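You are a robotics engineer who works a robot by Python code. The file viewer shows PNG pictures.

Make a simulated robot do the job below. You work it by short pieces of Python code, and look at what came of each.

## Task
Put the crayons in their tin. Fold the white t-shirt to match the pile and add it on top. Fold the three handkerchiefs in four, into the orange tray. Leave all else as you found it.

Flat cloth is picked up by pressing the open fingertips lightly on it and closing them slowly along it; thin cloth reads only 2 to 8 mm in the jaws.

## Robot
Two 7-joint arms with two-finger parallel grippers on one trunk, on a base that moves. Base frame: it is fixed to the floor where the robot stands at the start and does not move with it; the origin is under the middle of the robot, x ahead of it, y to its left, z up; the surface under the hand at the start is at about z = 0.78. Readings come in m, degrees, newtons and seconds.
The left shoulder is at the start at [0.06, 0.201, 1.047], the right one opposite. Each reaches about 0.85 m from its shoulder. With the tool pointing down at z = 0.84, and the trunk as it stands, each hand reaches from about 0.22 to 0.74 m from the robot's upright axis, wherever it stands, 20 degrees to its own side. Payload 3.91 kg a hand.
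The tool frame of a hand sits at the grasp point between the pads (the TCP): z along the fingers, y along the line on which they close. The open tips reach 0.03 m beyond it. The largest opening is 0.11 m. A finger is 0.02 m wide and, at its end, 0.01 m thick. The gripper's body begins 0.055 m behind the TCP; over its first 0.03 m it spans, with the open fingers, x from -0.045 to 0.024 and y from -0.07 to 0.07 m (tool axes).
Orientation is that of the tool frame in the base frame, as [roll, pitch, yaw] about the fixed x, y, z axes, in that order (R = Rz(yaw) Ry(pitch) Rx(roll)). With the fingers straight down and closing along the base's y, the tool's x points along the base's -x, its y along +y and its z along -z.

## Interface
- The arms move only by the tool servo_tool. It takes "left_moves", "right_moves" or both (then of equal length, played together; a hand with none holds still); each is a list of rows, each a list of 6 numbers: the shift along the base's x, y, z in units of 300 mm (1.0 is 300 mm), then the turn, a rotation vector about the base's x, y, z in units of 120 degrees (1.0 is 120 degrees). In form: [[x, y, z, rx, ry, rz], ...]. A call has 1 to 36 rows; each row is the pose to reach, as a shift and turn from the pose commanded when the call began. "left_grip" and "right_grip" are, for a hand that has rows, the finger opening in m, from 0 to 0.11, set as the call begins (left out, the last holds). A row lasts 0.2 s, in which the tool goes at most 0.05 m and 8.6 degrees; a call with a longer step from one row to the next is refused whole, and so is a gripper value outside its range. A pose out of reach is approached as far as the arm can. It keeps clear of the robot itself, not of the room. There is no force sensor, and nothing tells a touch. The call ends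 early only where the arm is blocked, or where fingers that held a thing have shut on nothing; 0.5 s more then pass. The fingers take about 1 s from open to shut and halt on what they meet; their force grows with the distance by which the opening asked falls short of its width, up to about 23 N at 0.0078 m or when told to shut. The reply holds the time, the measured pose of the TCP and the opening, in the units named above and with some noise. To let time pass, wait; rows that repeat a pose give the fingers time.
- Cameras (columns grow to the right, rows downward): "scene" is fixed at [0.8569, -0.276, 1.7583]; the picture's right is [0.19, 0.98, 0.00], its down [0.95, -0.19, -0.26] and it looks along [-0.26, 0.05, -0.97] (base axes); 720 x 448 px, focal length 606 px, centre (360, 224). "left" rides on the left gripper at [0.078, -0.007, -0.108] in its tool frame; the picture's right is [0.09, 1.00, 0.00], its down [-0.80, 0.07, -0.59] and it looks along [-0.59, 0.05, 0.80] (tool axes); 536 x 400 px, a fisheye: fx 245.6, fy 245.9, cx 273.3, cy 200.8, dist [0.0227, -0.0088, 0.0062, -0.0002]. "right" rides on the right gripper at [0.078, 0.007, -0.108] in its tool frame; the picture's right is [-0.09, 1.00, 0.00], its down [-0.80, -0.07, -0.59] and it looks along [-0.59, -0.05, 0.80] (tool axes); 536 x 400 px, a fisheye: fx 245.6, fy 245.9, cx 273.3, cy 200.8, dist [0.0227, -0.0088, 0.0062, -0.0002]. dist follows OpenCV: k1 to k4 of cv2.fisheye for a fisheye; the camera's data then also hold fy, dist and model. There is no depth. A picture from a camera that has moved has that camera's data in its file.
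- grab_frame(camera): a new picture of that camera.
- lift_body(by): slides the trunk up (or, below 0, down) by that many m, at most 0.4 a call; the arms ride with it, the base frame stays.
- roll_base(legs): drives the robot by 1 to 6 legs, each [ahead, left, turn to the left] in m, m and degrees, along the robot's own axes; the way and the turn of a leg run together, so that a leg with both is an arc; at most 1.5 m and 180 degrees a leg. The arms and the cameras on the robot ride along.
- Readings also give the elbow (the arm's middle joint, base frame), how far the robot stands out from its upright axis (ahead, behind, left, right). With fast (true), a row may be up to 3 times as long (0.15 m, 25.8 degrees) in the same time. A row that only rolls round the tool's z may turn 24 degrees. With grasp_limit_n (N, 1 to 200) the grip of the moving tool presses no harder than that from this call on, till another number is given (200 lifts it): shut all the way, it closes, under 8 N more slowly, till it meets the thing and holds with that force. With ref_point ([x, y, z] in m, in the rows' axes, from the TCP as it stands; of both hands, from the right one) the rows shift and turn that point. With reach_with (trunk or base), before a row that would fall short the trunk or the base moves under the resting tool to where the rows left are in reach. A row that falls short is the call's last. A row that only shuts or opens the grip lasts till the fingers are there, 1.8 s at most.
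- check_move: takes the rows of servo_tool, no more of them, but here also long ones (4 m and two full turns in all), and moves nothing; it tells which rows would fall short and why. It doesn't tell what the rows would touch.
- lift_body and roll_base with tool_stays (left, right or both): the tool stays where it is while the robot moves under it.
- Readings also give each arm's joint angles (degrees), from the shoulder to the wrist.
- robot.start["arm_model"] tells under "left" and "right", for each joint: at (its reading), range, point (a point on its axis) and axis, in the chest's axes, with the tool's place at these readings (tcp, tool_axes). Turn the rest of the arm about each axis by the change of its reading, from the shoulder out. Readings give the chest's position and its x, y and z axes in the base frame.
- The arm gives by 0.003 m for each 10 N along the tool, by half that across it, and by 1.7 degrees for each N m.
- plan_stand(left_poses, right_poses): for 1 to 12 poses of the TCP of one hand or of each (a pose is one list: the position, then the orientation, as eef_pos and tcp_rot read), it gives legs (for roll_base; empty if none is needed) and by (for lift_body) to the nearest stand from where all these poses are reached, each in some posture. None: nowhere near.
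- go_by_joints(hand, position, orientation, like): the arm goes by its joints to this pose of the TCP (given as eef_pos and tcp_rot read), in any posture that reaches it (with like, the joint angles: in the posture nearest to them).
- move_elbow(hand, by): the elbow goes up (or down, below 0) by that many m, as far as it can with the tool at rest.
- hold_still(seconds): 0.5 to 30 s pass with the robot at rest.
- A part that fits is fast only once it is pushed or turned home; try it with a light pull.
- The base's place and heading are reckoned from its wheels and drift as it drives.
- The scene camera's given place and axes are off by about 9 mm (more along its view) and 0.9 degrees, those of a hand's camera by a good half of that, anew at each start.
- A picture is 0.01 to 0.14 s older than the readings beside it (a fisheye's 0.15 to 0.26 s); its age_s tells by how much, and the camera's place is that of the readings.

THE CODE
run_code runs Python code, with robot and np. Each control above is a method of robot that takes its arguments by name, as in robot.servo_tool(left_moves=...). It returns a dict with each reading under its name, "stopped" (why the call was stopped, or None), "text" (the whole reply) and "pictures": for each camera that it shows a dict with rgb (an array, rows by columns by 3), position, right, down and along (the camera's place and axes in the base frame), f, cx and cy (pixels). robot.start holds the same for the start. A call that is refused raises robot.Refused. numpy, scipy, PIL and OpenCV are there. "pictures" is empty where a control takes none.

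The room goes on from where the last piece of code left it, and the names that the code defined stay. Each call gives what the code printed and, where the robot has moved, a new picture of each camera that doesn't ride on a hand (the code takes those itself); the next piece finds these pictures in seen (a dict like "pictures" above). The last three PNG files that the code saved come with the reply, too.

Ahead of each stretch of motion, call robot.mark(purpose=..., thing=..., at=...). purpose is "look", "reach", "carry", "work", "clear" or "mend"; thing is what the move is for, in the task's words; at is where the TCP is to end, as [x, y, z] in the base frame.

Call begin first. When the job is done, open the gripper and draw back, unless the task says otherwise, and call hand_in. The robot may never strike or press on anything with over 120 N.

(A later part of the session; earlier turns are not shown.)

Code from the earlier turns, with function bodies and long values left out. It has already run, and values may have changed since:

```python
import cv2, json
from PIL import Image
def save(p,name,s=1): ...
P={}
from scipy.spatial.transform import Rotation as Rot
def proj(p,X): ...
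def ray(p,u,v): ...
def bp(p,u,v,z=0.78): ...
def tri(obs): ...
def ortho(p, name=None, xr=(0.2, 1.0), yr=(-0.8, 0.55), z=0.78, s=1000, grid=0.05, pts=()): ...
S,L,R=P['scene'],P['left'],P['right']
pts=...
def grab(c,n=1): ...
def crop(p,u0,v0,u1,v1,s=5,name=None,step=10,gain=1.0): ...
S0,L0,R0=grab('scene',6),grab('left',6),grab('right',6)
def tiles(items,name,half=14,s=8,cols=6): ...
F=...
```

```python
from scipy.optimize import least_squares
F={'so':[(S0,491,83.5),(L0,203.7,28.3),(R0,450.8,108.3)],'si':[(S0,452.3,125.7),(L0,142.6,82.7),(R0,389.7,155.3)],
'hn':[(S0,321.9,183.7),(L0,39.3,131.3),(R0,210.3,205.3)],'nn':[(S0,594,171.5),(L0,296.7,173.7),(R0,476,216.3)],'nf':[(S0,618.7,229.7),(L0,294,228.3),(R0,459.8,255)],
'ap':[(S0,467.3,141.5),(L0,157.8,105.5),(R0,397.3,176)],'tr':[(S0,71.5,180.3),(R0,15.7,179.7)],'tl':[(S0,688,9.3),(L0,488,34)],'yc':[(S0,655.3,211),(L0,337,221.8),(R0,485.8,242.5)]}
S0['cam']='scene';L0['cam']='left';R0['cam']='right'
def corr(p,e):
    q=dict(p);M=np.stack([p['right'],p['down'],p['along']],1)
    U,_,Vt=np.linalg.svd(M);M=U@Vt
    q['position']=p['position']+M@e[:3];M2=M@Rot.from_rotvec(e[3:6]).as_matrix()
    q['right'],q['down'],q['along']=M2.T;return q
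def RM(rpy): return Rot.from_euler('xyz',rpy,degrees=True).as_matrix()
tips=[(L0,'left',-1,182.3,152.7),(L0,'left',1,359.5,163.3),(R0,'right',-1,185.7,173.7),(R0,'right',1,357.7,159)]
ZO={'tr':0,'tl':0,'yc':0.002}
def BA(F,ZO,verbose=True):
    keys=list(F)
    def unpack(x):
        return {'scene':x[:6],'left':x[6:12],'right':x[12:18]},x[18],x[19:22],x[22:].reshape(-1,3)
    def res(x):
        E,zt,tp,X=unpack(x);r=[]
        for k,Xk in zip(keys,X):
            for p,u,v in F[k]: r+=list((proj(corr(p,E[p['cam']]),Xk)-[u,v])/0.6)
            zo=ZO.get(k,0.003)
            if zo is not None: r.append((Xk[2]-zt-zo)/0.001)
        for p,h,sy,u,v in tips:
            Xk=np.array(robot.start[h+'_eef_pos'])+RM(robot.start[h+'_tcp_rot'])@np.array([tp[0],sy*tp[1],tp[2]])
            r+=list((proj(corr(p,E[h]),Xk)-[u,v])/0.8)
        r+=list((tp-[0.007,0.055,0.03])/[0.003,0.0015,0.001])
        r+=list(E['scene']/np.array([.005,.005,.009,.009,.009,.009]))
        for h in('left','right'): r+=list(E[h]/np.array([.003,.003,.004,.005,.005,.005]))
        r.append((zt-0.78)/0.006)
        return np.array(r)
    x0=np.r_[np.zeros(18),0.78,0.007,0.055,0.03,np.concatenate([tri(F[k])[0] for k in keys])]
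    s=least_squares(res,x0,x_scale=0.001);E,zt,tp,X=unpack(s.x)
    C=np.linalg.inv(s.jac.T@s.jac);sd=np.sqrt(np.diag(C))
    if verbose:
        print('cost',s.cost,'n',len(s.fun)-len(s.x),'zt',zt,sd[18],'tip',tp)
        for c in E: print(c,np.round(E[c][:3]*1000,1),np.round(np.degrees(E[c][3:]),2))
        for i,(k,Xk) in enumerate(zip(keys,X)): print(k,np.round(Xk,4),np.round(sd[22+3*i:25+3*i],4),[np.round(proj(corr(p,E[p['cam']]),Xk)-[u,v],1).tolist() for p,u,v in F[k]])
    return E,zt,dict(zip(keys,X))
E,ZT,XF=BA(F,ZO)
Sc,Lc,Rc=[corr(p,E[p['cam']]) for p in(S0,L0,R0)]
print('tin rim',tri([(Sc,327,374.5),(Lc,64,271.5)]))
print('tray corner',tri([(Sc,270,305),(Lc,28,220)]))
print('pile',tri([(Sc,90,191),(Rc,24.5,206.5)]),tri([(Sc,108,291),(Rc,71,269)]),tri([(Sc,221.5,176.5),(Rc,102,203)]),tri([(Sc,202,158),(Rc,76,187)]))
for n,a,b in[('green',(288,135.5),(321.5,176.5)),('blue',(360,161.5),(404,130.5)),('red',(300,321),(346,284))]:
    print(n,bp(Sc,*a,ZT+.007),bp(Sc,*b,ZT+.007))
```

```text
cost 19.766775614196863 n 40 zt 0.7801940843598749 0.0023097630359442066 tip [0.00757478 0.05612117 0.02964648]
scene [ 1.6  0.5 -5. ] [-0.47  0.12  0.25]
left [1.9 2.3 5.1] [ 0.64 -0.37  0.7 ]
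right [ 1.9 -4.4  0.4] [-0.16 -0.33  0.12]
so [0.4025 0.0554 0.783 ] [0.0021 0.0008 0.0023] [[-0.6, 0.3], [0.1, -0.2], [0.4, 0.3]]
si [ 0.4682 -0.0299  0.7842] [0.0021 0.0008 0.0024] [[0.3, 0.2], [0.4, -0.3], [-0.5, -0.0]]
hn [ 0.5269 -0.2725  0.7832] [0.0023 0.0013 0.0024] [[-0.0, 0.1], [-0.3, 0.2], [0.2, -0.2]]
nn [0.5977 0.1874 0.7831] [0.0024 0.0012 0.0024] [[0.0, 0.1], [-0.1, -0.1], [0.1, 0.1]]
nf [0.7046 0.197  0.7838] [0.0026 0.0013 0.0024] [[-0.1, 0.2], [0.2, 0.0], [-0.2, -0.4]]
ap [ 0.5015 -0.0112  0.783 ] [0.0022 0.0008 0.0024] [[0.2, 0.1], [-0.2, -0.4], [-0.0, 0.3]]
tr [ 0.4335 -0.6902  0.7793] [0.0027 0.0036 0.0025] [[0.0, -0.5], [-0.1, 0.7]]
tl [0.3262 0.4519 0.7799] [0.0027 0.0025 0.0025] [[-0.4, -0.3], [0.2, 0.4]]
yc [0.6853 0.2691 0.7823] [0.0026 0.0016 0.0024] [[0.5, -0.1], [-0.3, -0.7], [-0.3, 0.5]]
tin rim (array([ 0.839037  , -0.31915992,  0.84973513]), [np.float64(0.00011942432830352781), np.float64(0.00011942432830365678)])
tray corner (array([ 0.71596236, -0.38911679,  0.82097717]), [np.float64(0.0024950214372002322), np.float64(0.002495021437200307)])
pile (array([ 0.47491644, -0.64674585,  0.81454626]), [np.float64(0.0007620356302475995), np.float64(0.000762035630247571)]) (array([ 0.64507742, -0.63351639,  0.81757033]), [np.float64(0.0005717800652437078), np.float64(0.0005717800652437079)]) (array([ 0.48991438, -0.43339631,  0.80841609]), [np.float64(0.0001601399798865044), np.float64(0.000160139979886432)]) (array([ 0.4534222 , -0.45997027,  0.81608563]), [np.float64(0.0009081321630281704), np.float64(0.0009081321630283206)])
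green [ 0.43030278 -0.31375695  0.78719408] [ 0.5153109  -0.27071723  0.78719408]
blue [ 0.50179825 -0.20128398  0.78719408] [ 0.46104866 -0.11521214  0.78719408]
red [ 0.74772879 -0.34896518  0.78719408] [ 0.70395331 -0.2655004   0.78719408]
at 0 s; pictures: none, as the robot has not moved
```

```python
from scipy.spatial.transform import Slerp
from scipy.ndimage import uniform_filter1d
TH=np.arctan2(0.4335-0.3262,0.4519+0.6902)
def Rz(a): return Rot.from_euler('z',a).as_matrix()
TW={'a':TH,'t':np.zeros(3)}      # table frame -> odometry frame
def t2b(p): return Rz(TW['a'])@np.asarray(p,float)+TW['t']
def b2t(p): return Rz(-TW['a'])@(np.asarray(p,float)-TW['t'])
def camT(p,a=None,t=None):
    a=TW['a'] if a is None else a; t=TW['t'] if t is None else t
    q=dict(p);q['position']=Rz(-a)@(p['position']-t)
    for k in('right','down','along'):q[k]=Rz(-a)@p[k]
    return q
SCAM=camT(Sc,TH,np.zeros(3))
RAW=[]
def look(c,n=3):
    p=grab(c,n);p['cam']=c
    if c=='scene':
        q=dict(SCAM);q['rgb']=p['rgb'];return q
    RAW.append(p);q=camT(corr(p,E[c]));q['raw']=p;return q
R00=np.diag([-1.,1,-1])
def TR(yaw=0,pitch=0,roll=0):
    return Rot.from_euler('ZYX',[yaw,-pitch,roll],degrees=True).as_matrix()@R00
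ST={'r':robot.start};CMD={}
def sync(r,hands=('left','right')):
    ST['r']=r
    for h in hands: CMD[h]=(np.array(r[h+'_eef_pos']),RM(r[h+'_tcp_rot']))
sync(robot.start)
def cur(h): return b2t(CMD[h][0]),Rz(-TW['a'])@CMD[h][1]
def meas(h): r=ST['r'];return b2t(r[h+'_eef_pos']),Rz(-TW['a'])@RM(r[h+'_tcp_rot'])
def tip(h,m=True):
    p,R=meas(h) if m else cur(h);return p+R[:,2]*0.03
def show(r=None):
    r=r or ST['r']
    print('t',r['clock'],'stopped',r['stopped'],'base',np.round(b2t(list(r['robot x, y, heading'][:2])+[0])[:2],3),round(r['robot x, y, heading'][2]-np.degrees(TW['a']),1),'out',r['stands out'],'chest z',r['chest position'][2])
    for h in('left','right'):
        p,R=meas(h);e=Rot.from_matrix(R@R00).as_euler('ZYX',degrees=True)*[1,-1,1]
        print(' ',h,'tip',np.round(tip(h),4),'err',np.round((p-cur(h)[0])*1000,1),'ypr',np.round(e,1),'open',r[h+'_opening'],'elb',np.round(b2t(r[h+'_elbow']),2),'q',r[h+'_joint angles'])
def plan(W,v=0.2,w=36,sm=0.35,start=None):
    # W: hand -> list of (TIP position, R) in the table frame; same length for both hands
    hs=list(W);n=len(W[hs[0]]);K={}
    for h in hs:
        p0,R0_=start[h] if start and h in start else (tip(h,False),cur(h)[1])
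        Ps=[np.array(p0)];Rs=[R0_]
        for p,R in W[h]:
            Ps.append(Ps[-1] if p is None else np.array(p,float));Rs.append(Rs[-1] if R is None else R)
        K[h]=(np.array(Ps),Rot.from_matrix(np.array(Rs)))
    vs=np.broadcast_to(v,(n,))
    dt=[max([0.02]+[max(np.linalg.norm(K[h][0][i+1]-K[h][0][i])/vs[i],np.degrees((K[h][1][i+1]*K[h][1][i].inv()).magnitude())/w) for h in hs]) for i in range(n)]
    T=np.r_[0,np.cumsum(dt)]
    N=max(1,int(np.ceil((T[-1]+sm)/0.2-1e-6)))
    while True:
        ts=np.linspace(-sm/2,T[-1]+sm/2,N+1)[1:];out={};ok=True
        for h in hs:
            sl=Slerp(T,K[h][1]);poses=[]
            for t in ts:
                tt=np.clip(t+np.linspace(-sm/2,sm/2,15),0,T[-1])
                p=np.array([np.interp(tt,T,K[h][0][:,j]).mean() for j in range(3)]);R=sl(tt).mean().as_matrix()
                poses.append((p-0.03*R[:,2],R))
            R0_=K[h][1][0].as_matrix();pp=[(K[h][0][0]-0.03*R0_[:,2],R0_)]+poses
            for a,b in zip(pp,pp[1:]):
                if np.linalg.norm(a[0]-b[0])>0.049 or np.degrees(Rot.from_matrix(b[1]@a[1].T).magnitude())>8.4: ok=False
            out[h]=poses
        if ok: return out
        N+=1
def rows(h,poses):
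    p0,R0_=CMD[h];o=[];prev=np.zeros(3)
    for p,R in poses:
        rv=Rot.from_matrix(Rz(TW['a'])@R@R0_.T).as_rotvec();a=np.linalg.norm(rv)
        if a>1e-6:
            alt=rv*(a-2*np.pi)/a
            if np.linalg.norm(alt-prev)<np.linalg.norm(rv-prev): rv=alt
        prev=rv;o.append(list((t2b(p)-p0)/0.3)+list(np.degrees(rv)/120))
    return o
def play(PL,lg=None,rg=None,quiet=False,**kw):
    n=len(next(iter(PL.values())));k=int(np.ceil(n/36));m=int(np.ceil(n/k))
    for i in range(0,n,m):
        a={h+'_moves':rows(h,PL[h][i:i+m]) for h in PL}
        if i==0:
            if lg is not None:a['left_grip']=lg
            if rg is not None:a['right_grip']=rg
        r=robot.servo_tool(**a,**kw);ST['r']=r
        for h in PL: p,R=PL[h][i:i+m][-1];CMD[h]=(t2b(p),Rz(TW['a'])@R)
        if r['stopped']:
            print('STOPPED',r['text']);show();sync(r,list(PL));raise RuntimeError('stopped')
    if not quiet: show()
    return r
def go(L=None,R=None,lg=None,rg=None,v=0.2,w=38,sm=0.35,quiet=False,**kw):
    W={h:x for h,x in(('left',L),('right',R)) if x}
    return play(plan(W,v,w,sm),lg,rg,quiet,**kw)
def chk(L=None,R=None):
    W={h:x for h,x in(('left',L),('right',R)) if x};PL=plan(W,0.2,38,0.1)
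    n=len(next(iter(PL.values())));idx=sorted(set(np.linspace(0,n-1,min(n,36)).round().astype(int)))
    r=robot.check_move(**{h+'_moves':rows(h,[PL[h][i] for i in idx]) for h in PL});print(len(idx),r['text'][:900]);return r
def grip(lg=None,rg=None,quiet=False,n=1,**kw):
    return play({h:[cur(h)]*n for h,g in(('left',lg),('right',rg)) if g is not None},lg,rg,quiet,**kw)
def mark(purpose,thing,at): robot.mark(purpose=purpose,thing=thing,at=[float(x) for x in t2b(np.array(at)+[0,0,0.03])])
def leg(u,v,hd):
    x,y,a=ST['r']['robot x, y, heading'];d=Rz(-np.radians(a))@(t2b([u,v,0])-[x,y,0]);t=np.radians(hd-a)+TW['a']
    d=Rz(-t/2)@d*((t/2)/np.sin(t/2) if abs(t)>1e-6 else 1);return [float(d[0]),float(d[1]),float(np.degrees(t))]
def drive(u,v,hd,**kw):
    r=robot.roll_base(legs=[leg(u,v,hd)],**kw);sync(r);show();return r
CR={n:(bp(SCAM,*a,0.787),bp(SCAM,*b,0.787)) for n,a,b in[('green',(288,135.5),(321.5,176.5)),('blue',(360,161.5),(404,130.5)),('red',(300,321),(346,284))]}
TIN=b2t([0.839,-0.3192,0.85]);print(CR,TIN,leg(0.17,-0.15,0))
mark('reach','green crayon',(CR['green'][0]+CR['green'][1])/2)
r=drive(0.17,-0.15,0)
S1,L1,R1=look('scene',4),look('left',4),look('right',4)
ortho(S1,'a.png',xr=(0.3,1.05),yr=(-0.78,0.48));ortho(R1,'b.png',xr=(0.3,1.05),yr=(-0.78,0.48));ortho(L1,'c.png',xr=(0.3,1.05),yr=(-0.78,0.48))
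```

```text
{'green': (array([ 0.39898246, -0.3526307 ,  0.787     ]), array([ 0.48766136, -0.31772421,  0.787     ])), 'blue': (array([ 0.48070121, -0.24731743,  0.787     ]), array([ 0.44817479, -0.15779352,  0.787     ])), 'red': (array([ 0.71178569, -0.41738879,  0.787     ]), array([ 0.67600214, -0.33017793,  0.787     ]))} [ 0.80546431 -0.39627879  0.85      ] [0.17739866683581093, -0.1391644274980082, 5.167169479930675]
t 2.0 stopped None base [ 0.177 -0.149] -0.5 out [0.55, 0.29, 0.32, 0.35] chest z 1.0463
  left tip [ 0.6747 -0.0106  0.9611] err [0. 0. 0.] ypr [-0.5 -0.2  0. ] open 0.1099 elb [0.41 0.1  1.33] q [-15.5, 32.5, -2.5, 89.1, -20.1, 64.7, 23.0]
  right tip [ 0.5856 -0.3274  0.9147] err [0. 0. 0.] ypr [-0.5 -0.2  0. ] open 0.1099 elb [ 0.37 -0.44  1.35] q [-9.5, 23.3, 0.6, 111.9, -25.9, 51.4, 27.5]
at 2 s; pictures: scene, a.png, b.png, c.png
```

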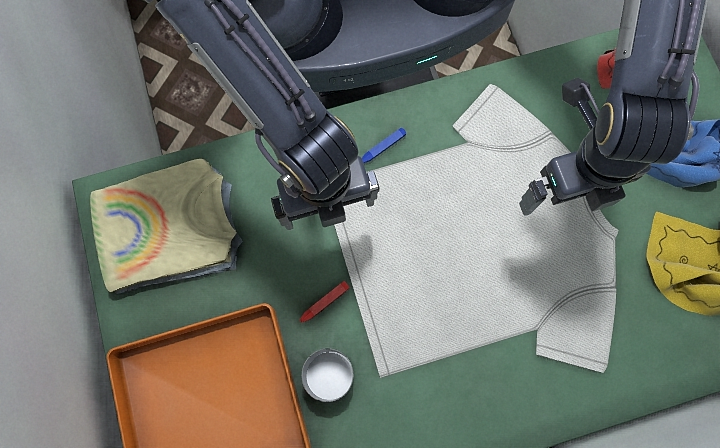

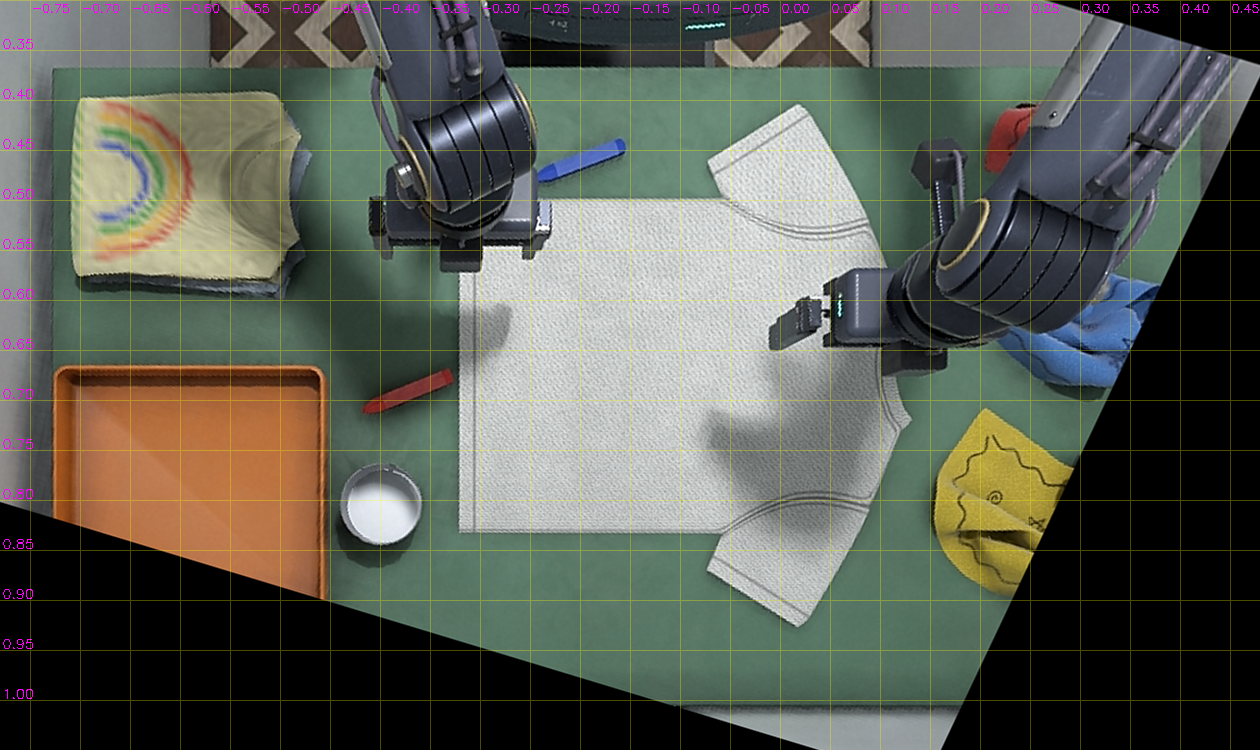

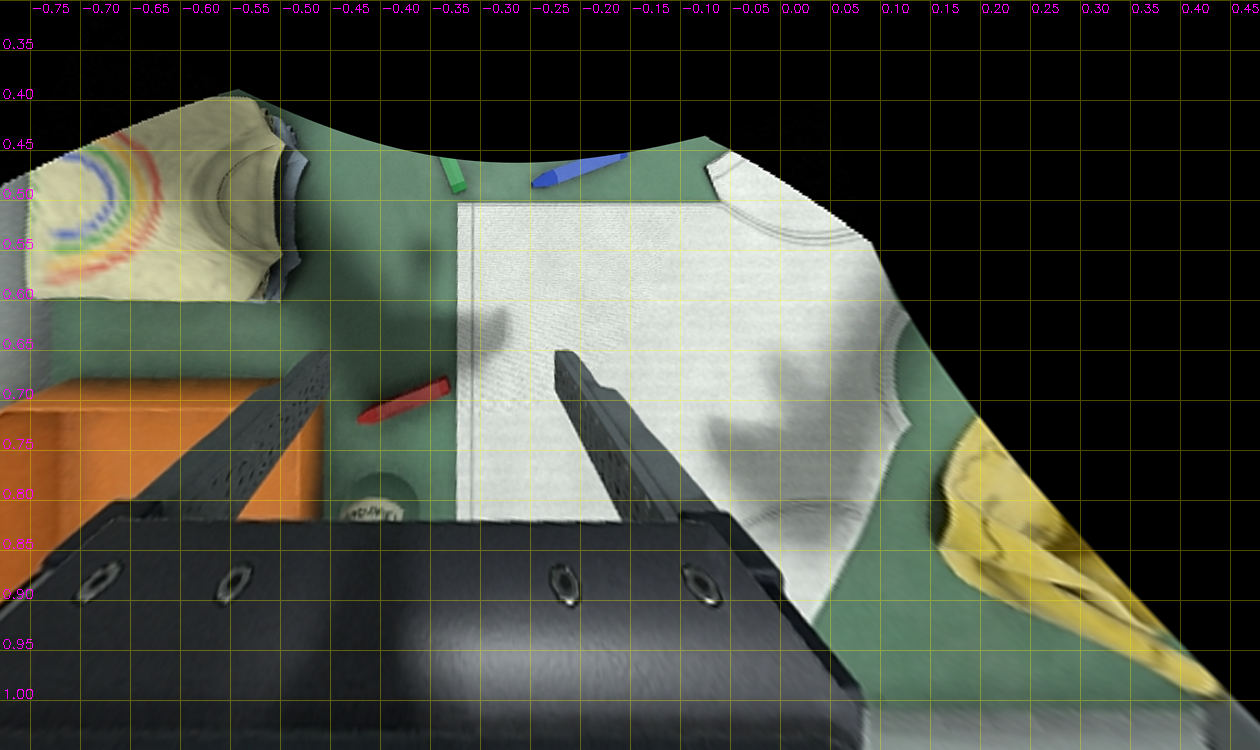

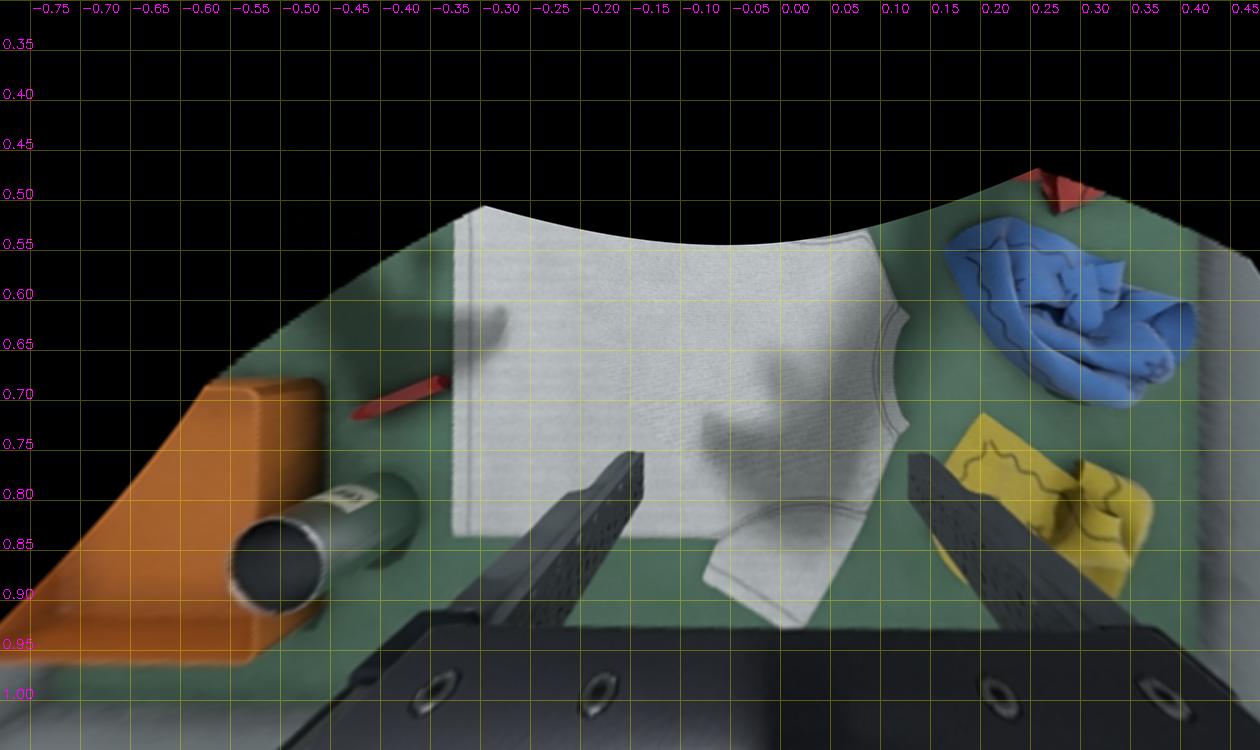

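```python
def refine(p,uv,half=5):
    g=cv2.cvtColor(p['rgb'],cv2.COLOR_RGB2GRAY).astype(np.float32)
    c=cv2.cornerSubPix(g,np.array([[uv]],np.float32),(half,half),(-1,-1),(3,40,0.01));return c[0,0]
XT={k:b2t(v) for k,v in XF.items()}
XT['hf']=bp(SCAM,379.8,377,0.783);XT['sfi']=bp(SCAM,536.3,355,0.783)
it=[]
for p,ks in((R1,['hn','ap','si','nf']),(L1,['hf','sfi','nn','nf','yc'])):
    for k in ks:
        uv=proj(p,XT[k]+[0.004,-0.001,0]);it.append((k,p)+tuple(refine(p,uv,4)))
it+=[('hf',S1,379.8,377),('sfi',S1,536.3,355)]
tiles(it,'a.png')
for k,p,u,v in it: print(k,np.round(bp(p,u,v,0.783)-XT[k],4))
```

```text
hn [ 0.004  -0.0021 -0.0002]
ap [ 0.0038 -0.0024 -0.    ]
si [ 0.0032 -0.0035 -0.0012]
nf [ 0.0015 -0.0051 -0.0008]
hf [ 0.0019 -0.0019  0.    ]
sfi [ 0.0046 -0.0036  0.    ]
nn [ 0.0035 -0.0022 -0.0001]
nf [ 0.0021 -0.0022 -0.0008]
yc [ 0.0031 -0.0033  0.0007]
hf [0. 0. 0.]
sfi [0. 0. 0.]
at 2 s; pictures: a.png
```

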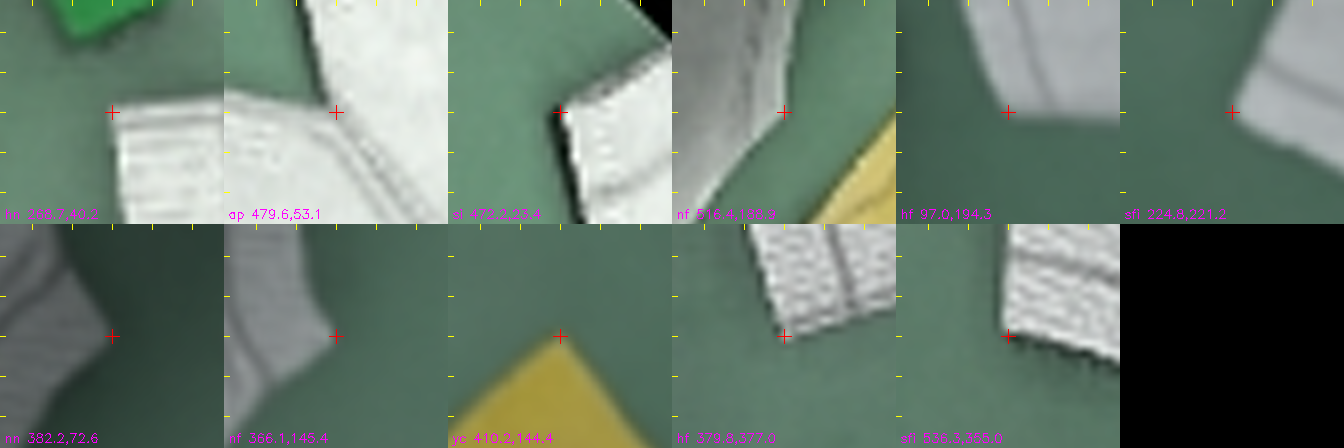

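```python
TW['t']=Rz(TW['a'])@np.array([0.0032,-0.0025,0])
def cray(n,top,d=0.032):
    a,b=CR[n]
    if top=='tip': a,b=b,a     # a goes down, b is up
    e=(b-a)/np.linalg.norm(b-a);g=b-e*d;return g,np.degrees(np.arctan2(e[1],e[0]))
for n,top in(('green','blunt'),('blue','tip'),('red','tip')):
    g,yw=cray(n,top);print(n,g,yw)
    chk(R=[([g[0],g[1],0.86],TR(yw)),([g[0],g[1],0.782],None)])
chk(R=[([0.74,-0.39,0.95],TR(-5,68)),([0.82,-0.396,0.87],None)])
for pos in([0.42,0.005,0.78],[0.91,0.005,0.78],[0.89,-0.02,0.78]): chk(L=[(pos,TR(0))])
for pos in([0.51,-0.3,0.78],[0.82,-0.3,0.78]): chk(R=[(pos,TR(0))])
```

```text
green [ 0.45788513 -0.32944496  0.787     ] 21.485983526358442
6 every row is in reach
blue [ 0.46977366 -0.21724105  0.787     ] -70.0325660843944
12 every row is in reach
red [ 0.69963851 -0.38778396  0.787     ] -67.69112544062978
12 every row is in reach
13 every row is in reach
9 every row is in reach
8 left hand would fall short: row 8 (row 8: joint 4 at its end (1 is at the shoulder); short by 0.03 m and 0.0 degrees; no clear posture reaches the last pose from here; it does with the base 0.1 m ahead and 0.0 to the left; it does with the tool turned by [3.0, -30.0, 0.0] degrees about the base axes; with reach_with the robot looks for a place from which the rows are in reach)
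8 left hand would fall short: row 8 (row 8: joint 4 at its end (1 is at the shoulder); short by 0.008 m and 0.0 degrees; no clear posture reaches the last pose from here; it does with the base 0.1 m ahead and 0.0 to the left; it does with the tool turned by [23.0, -19.0, 0.0] degrees about the base axes; with reach_with the robot looks for a place from which the rows are in reach)
5 every row is in reach
8 every row is in reach
at 2 s; pictures: scene
```

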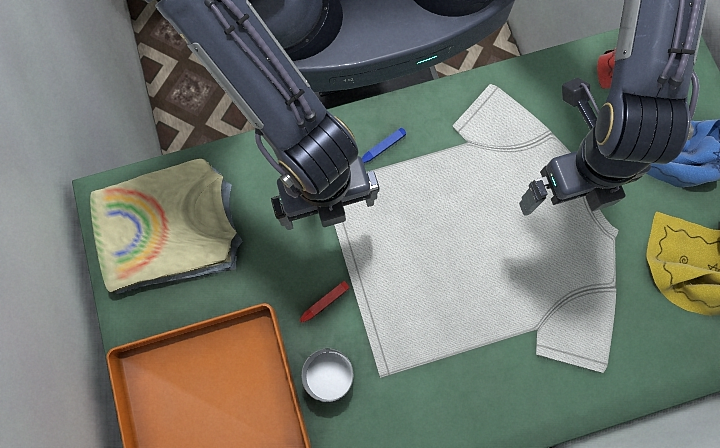

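```python
g,yw=cray('green','blunt',0.03)
mark('reach','green crayon',[g[0],g[1],0.783])
go(R=[([g[0],g[1],0.86],TR(yw)),([g[0],g[1],0.82],None)],rg=0.04)
R2=look('right');save(R2,'a.png',2)
ortho(R2,'b.png',xr=(0.36,0.56),yr=(-0.45,-0.15),z=0.787,s=4000,grid=0.02,pts=[CR['green'][0],CR['green'][1],g,CR['blue'][0]])
```

```text
t 3.9 stopped None base [ 0.173 -0.146] -0.5 out [0.55, 0.29, 0.32, 0.34] chest z 1.0463
  left tip [ 0.6709 -0.0078  0.9613] err [-0.6  0.3  0.2] ypr [-0.5 -0.1  0. ] open 0.1099 elb [0.41 0.1  1.33] q [-15.5, 32.4, -2.5, 89.2, -20.1, 64.6, 23.0]
  right tip [ 0.4589 -0.3283  0.8203] err [-0.8  0.4  0.3] ypr [21.4 -0.1 -0. ] open 0.0397 elb [ 0.38 -0.43  1.34] q [-11.5, 26.3, -5.9, 139.5, -47.5, 23.8, 29.6]
at 4 s; pictures: scene, a.png, b.png
```

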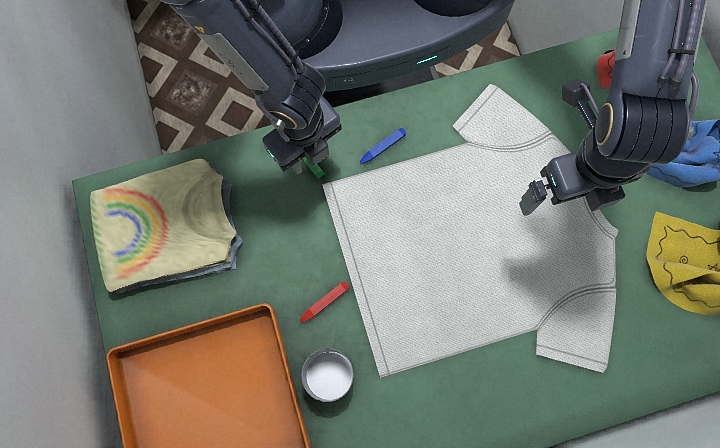

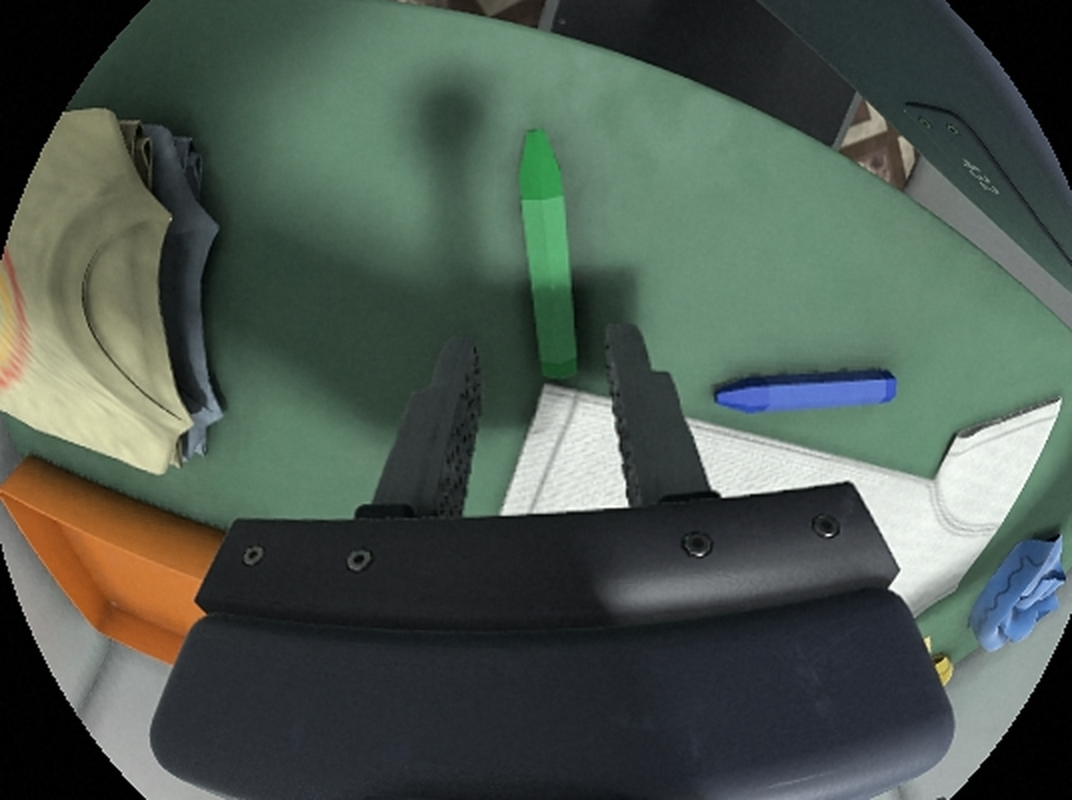

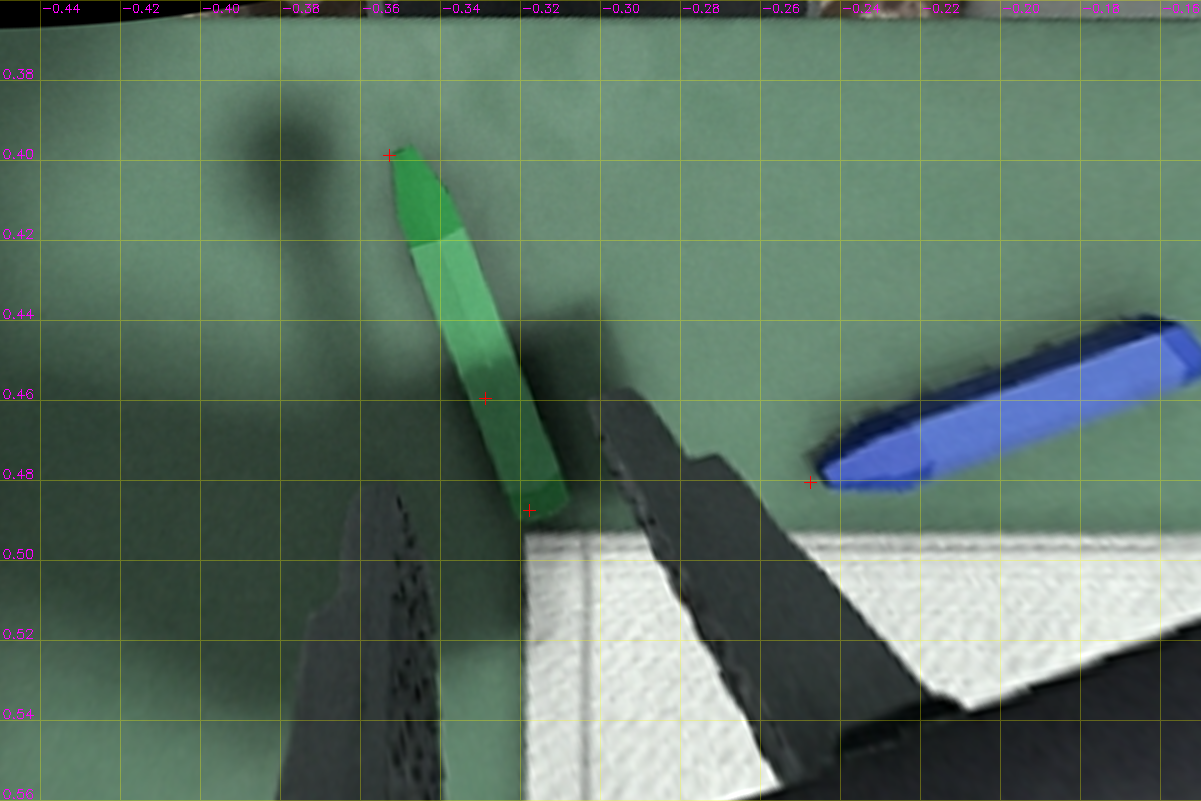

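```python
g2=g+[-0.0008,0.0028,0]
go(R=[([g2[0],g2[1],0.7835],None)],v=0.1,quiet=True)
grip(rg=0.0,grasp_limit_n=14)
mark('carry','green crayon',[0.817,-0.396,0.87])
go(R=[([g2[0]+0.005,g2[1],0.83],None),([0.62,-0.36,0.92],TR(10,25)),([0.812,-0.396,0.935],TR(0,68))])
R3=look('right');save(R3,'a.png',2);S2=look('scene');crop(S2,250,260,410,440,5,'b.png')
```

```text
t 6.7 stopped None base [ 0.173 -0.146] -0.5 out [0.55, 0.29, 0.32, 0.3] chest z 1.0463
  left tip [ 0.6709 -0.0078  0.9613] err [-0.6  0.3  0.2] ypr [-0.5 -0.1  0. ] open 0.1099 elb [0.41 0.11 1.33] q [-15.5, 32.4, -2.5, 89.2, -20.1, 64.7, 23.0]
  right tip [ 0.4577 -0.326   0.7844] err [-1.2 -0.   0.9] ypr [21.3 -0.1 -0.1] open 0.0151 elb [ 0.42 -0.39  1.32] q [-17.9, 36.1, -15.7, 139.5, -57.1, 13.1, 39.8]
t 10.2 stopped None base [ 0.173 -0.146] -0.5 out [0.64, 0.29, 0.32, 0.3] chest z 1.0462
  left tip [ 0.6708 -0.0075  0.9613] err [-0.7  0.6  0.2] ypr [-0.5 -0.1  0. ] open 0.1099 elb [0.41 0.11 1.33] q [-15.6, 32.3, -2.5, 89.3, -20.2, 64.6, 23.0]
  right tip [ 0.811  -0.3955  0.9361] err [-1.   0.5  1.2] ypr [ 0.5 67.9 -0.4] open 0.0151 elb [ 0.46 -0.25  1.27] q [-36.2, 58.1, -60.5, 112.4, -20.2, -47.8, 38.0]
at 10 s; pictures: scene, a.png, b.png
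```

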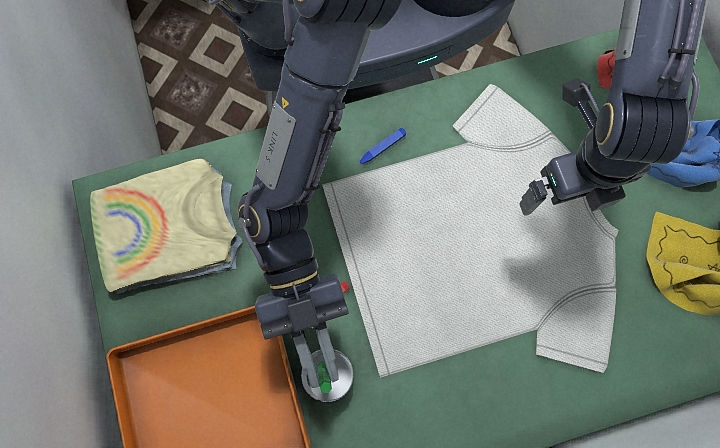

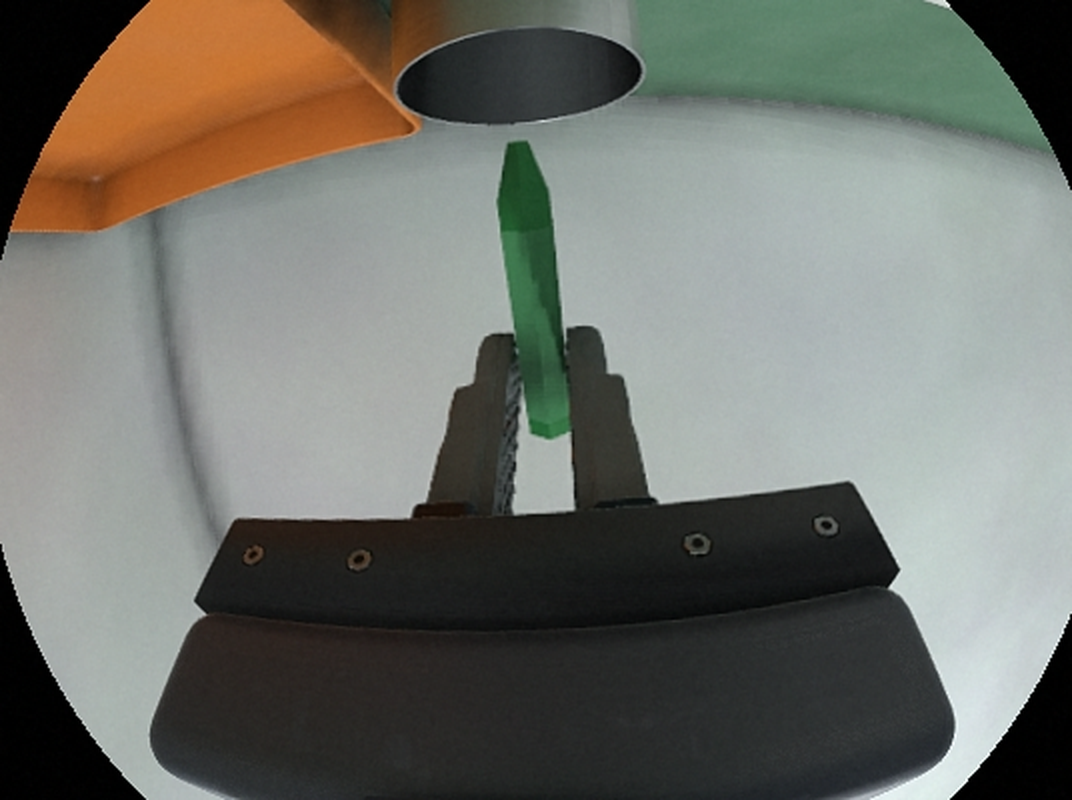

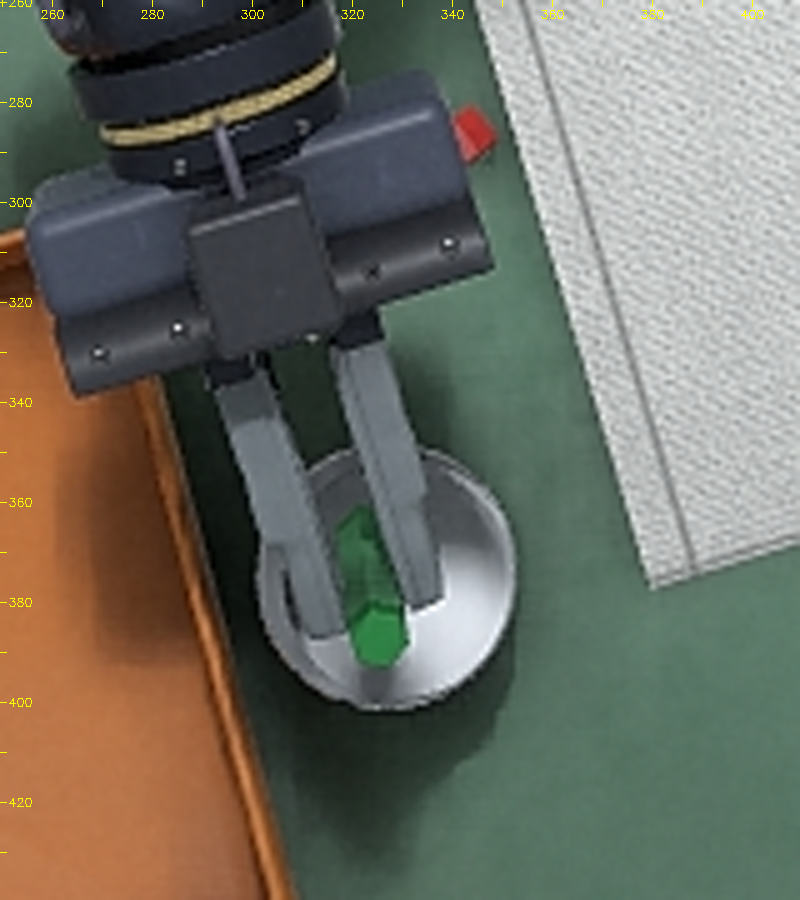

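```python
go(R=[([0.818,-0.404,0.865],None)],v=0.12,quiet=True)
mark('clear','green crayon',[0.8,-0.4,0.92])
grip(rg=0.035,quiet=True)
g,yw=cray('blue','tip',0.036);g=g+[-0.001,0.002,0]
mark('reach','blue crayon',[g[0],g[1],0.7835])
go(R=[([0.79,-0.40,0.92],None),([0.56,-0.27,0.9],TR(-50,15)),([g[0],g[1],0.85],TR(yw)),([g[0],g[1],0.82],None)],v=0.22,w=40)
R4=look('right');S2=look('scene');crop(S2,250,260,410,440,5,'a.png')
ortho(R4,'b.png',xr=(0.38,0.56),yr=(-0.32,-0.08),z=0.787,s=4000,grid=0.02,pts=[CR['blue'][0],CR['blue'][1],g])
```

```text
t 16.9 stopped None base [ 0.173 -0.146] -0.5 out [0.55, 0.29, 0.32, 0.29] chest z 1.046
  left tip [ 0.671  -0.0072  0.9612] err [-0.5  0.9  0.1] ypr [-0.5 -0.1  0. ] open 0.1099 elb [0.41 0.11 1.33] q [-15.5, 32.5, -2.5, 89.1, -20.1, 64.7, 23.0]
  right tip [ 0.4667 -0.2116  0.8205] err [-0.8 -0.1  0.5] ypr [-69.9   0.1   0.1] open 0.0351 elb [ 0.33 -0.21  1.34] q [-66.7, 47.6, -42.6, 131.2, 32.2, 24.8, 70.2]
at 17 s; pictures: scene, a.png, b.png
```

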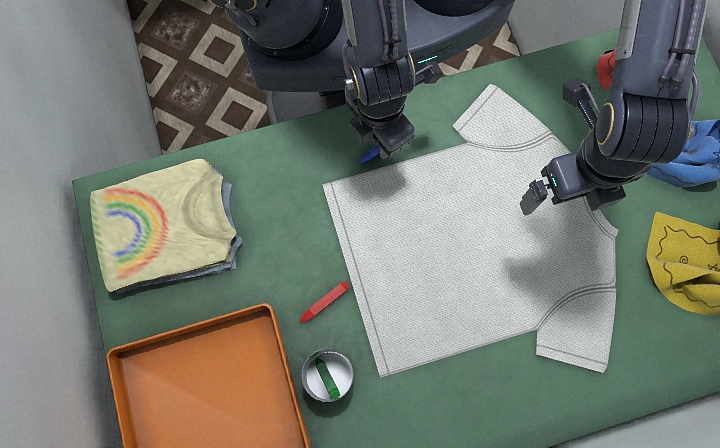

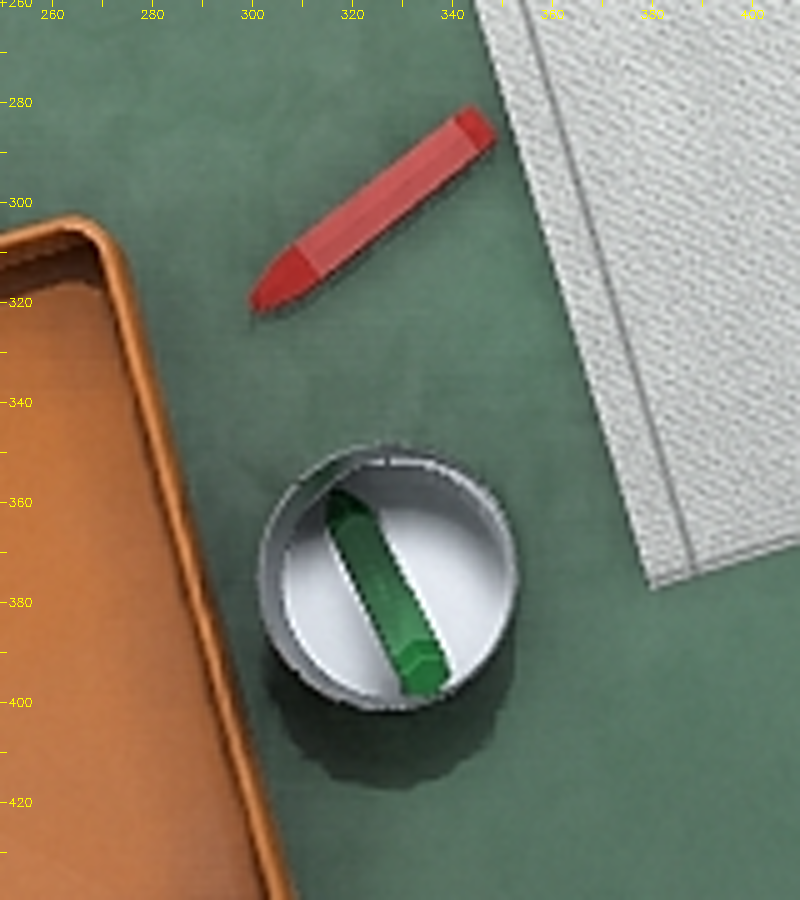

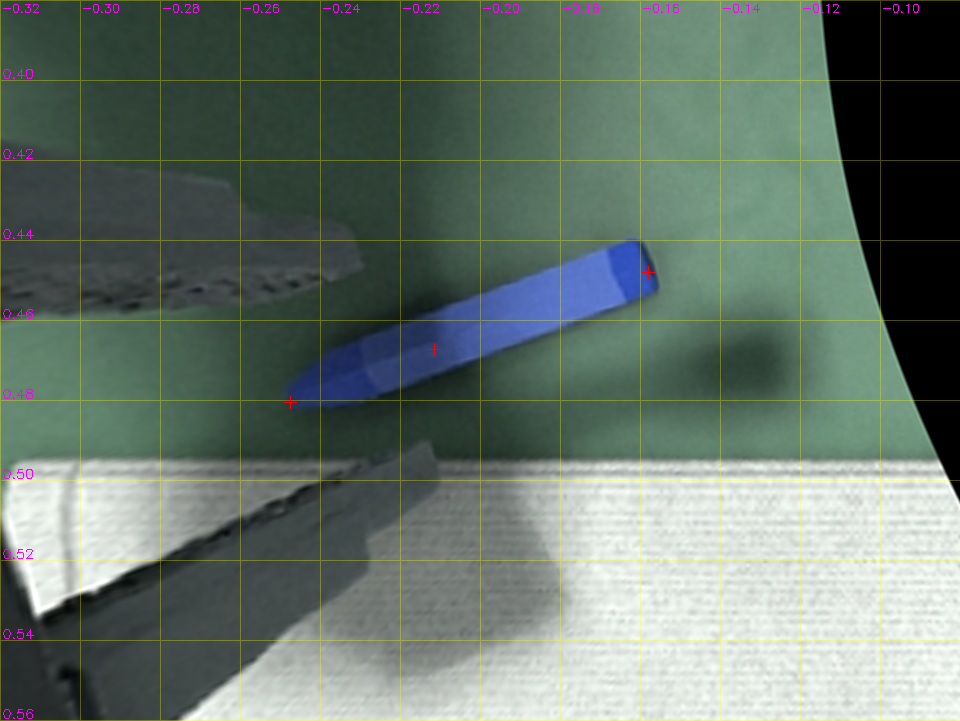

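```python
go(R=[([g[0]-0.0003,g[1],0.7835],None)],v=0.1,quiet=True)
r=grip(rg=0.0,quiet=True);print(r['right_opening'])
assert r['right_opening']>0.01
mark('carry','blue crayon',[0.818,-0.379,0.866])
go(R=[([g[0]+0.005,g[1],0.83],None),([0.62,-0.3,0.92],TR(-35,30)),([0.812,-0.379,0.935],TR(0,68)),([0.816,-0.379,0.90],None),([0.818,-0.379,0.866],None)],v=[0.2,0.22,0.22,0.12,0.08],w=40)
S2=look('scene');crop(S2,250,260,410,440,5,'a.png');save(look('right'),'b.png',2)
```

```text
0.0151
t 24.5 stopped None base [ 0.173 -0.146] -0.5 out [0.65, 0.29, 0.32, 0.3] chest z 1.0469
  left tip [ 0.671  -0.0074  0.9613] err [-0.5  0.7  0.2] ypr [-0.5 -0.1  0. ] open 0.1099 elb [0.41 0.11 1.33] q [-15.5, 32.4, -2.5, 89.3, -20.2, 64.5, 23.0]
  right tip [ 0.8164 -0.3785  0.8665] err [-1.6  0.5  0.6] ypr [ 0.7 67.9 -0.6] open 0.0148 elb [ 0.5  -0.23  1.21] q [-32.3, 70.1, -55.6, 109.3, -10.1, -53.9, 35.9]
at 25 s; pictures: scene, a.png, b.png
```

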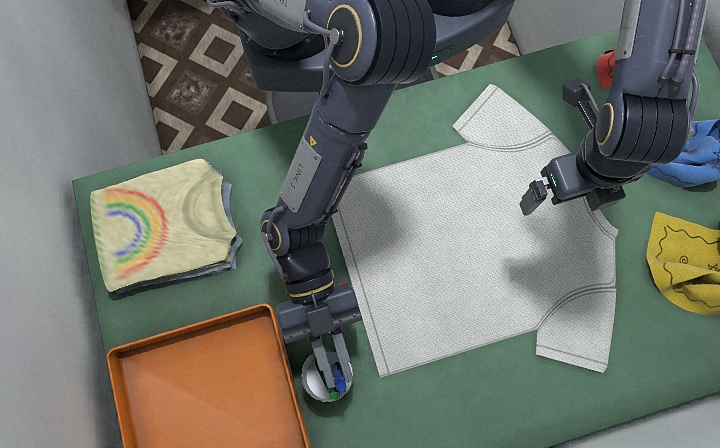

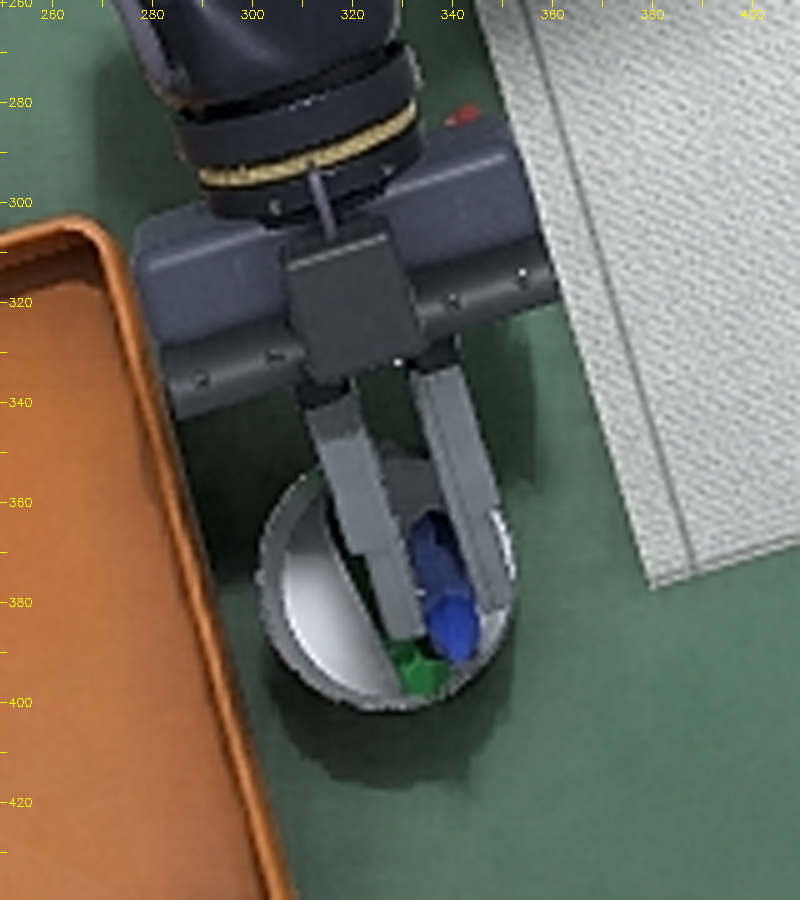

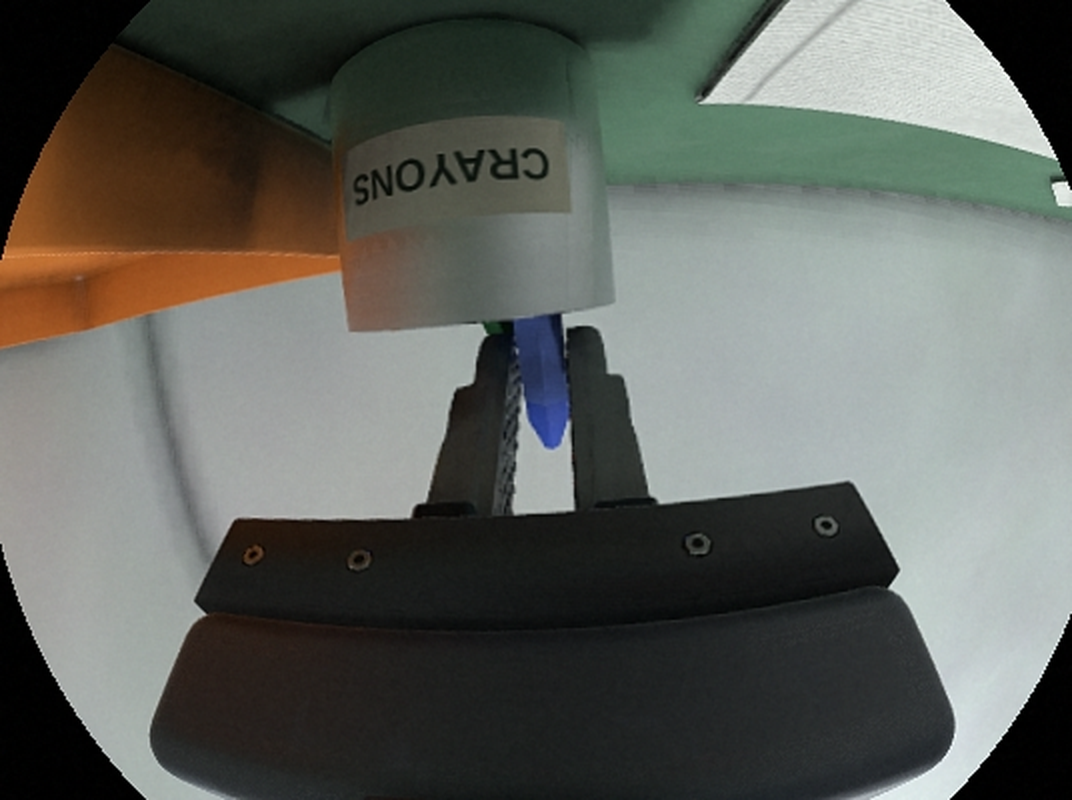

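```python
mark('clear','blue crayon',[0.79,-0.38,0.92])
grip(rg=0.035,quiet=True)
g,yw=cray('red','tip',0.036)
mark('reach','red crayon',[g[0],g[1],0.7835])
go(R=[([0.80,-0.38,0.91],None),([0.72,-0.38,0.9],TR(-45,22)),([g[0],g[1],0.855],TR(yw)),([g[0],g[1],0.82],None)],v=0.2,w=40)
R5=look('right');S2=look('scene');crop(S2,250,260,410,440,5,'a.png')
ortho(R5,'b.png',xr=(0.62,0.8),yr=(-0.48,-0.24),z=0.787,s=4000,grid=0.02,pts=[CR['red'][0],CR['red'][1],g]);save(R5,'c.png',2)
```

```text
t 28.9 stopped None base [ 0.173 -0.146] -0.5 out [0.59, 0.29, 0.32, 0.29] chest z 1.046
  left tip [ 0.6709 -0.0076  0.9613] err [-0.7  0.5  0.2] ypr [-0.5 -0.1  0. ] open 0.1099 elb [0.41 0.11 1.33] q [-15.6, 32.3, -2.5, 89.3, -20.2, 64.7, 23.0]
  right tip [ 0.6967 -0.3832  0.8207] err [-1.3  0.9  0.7] ypr [-67.9  -0.1  -0.2] open 0.0348 elb [ 0.48 -0.33  1.28] q [-22.2, 52.1, -39.4, 88.9, 14.1, 45.7, 53.4]
at 29 s; pictures: scene, a.png, b.png, c.png
```

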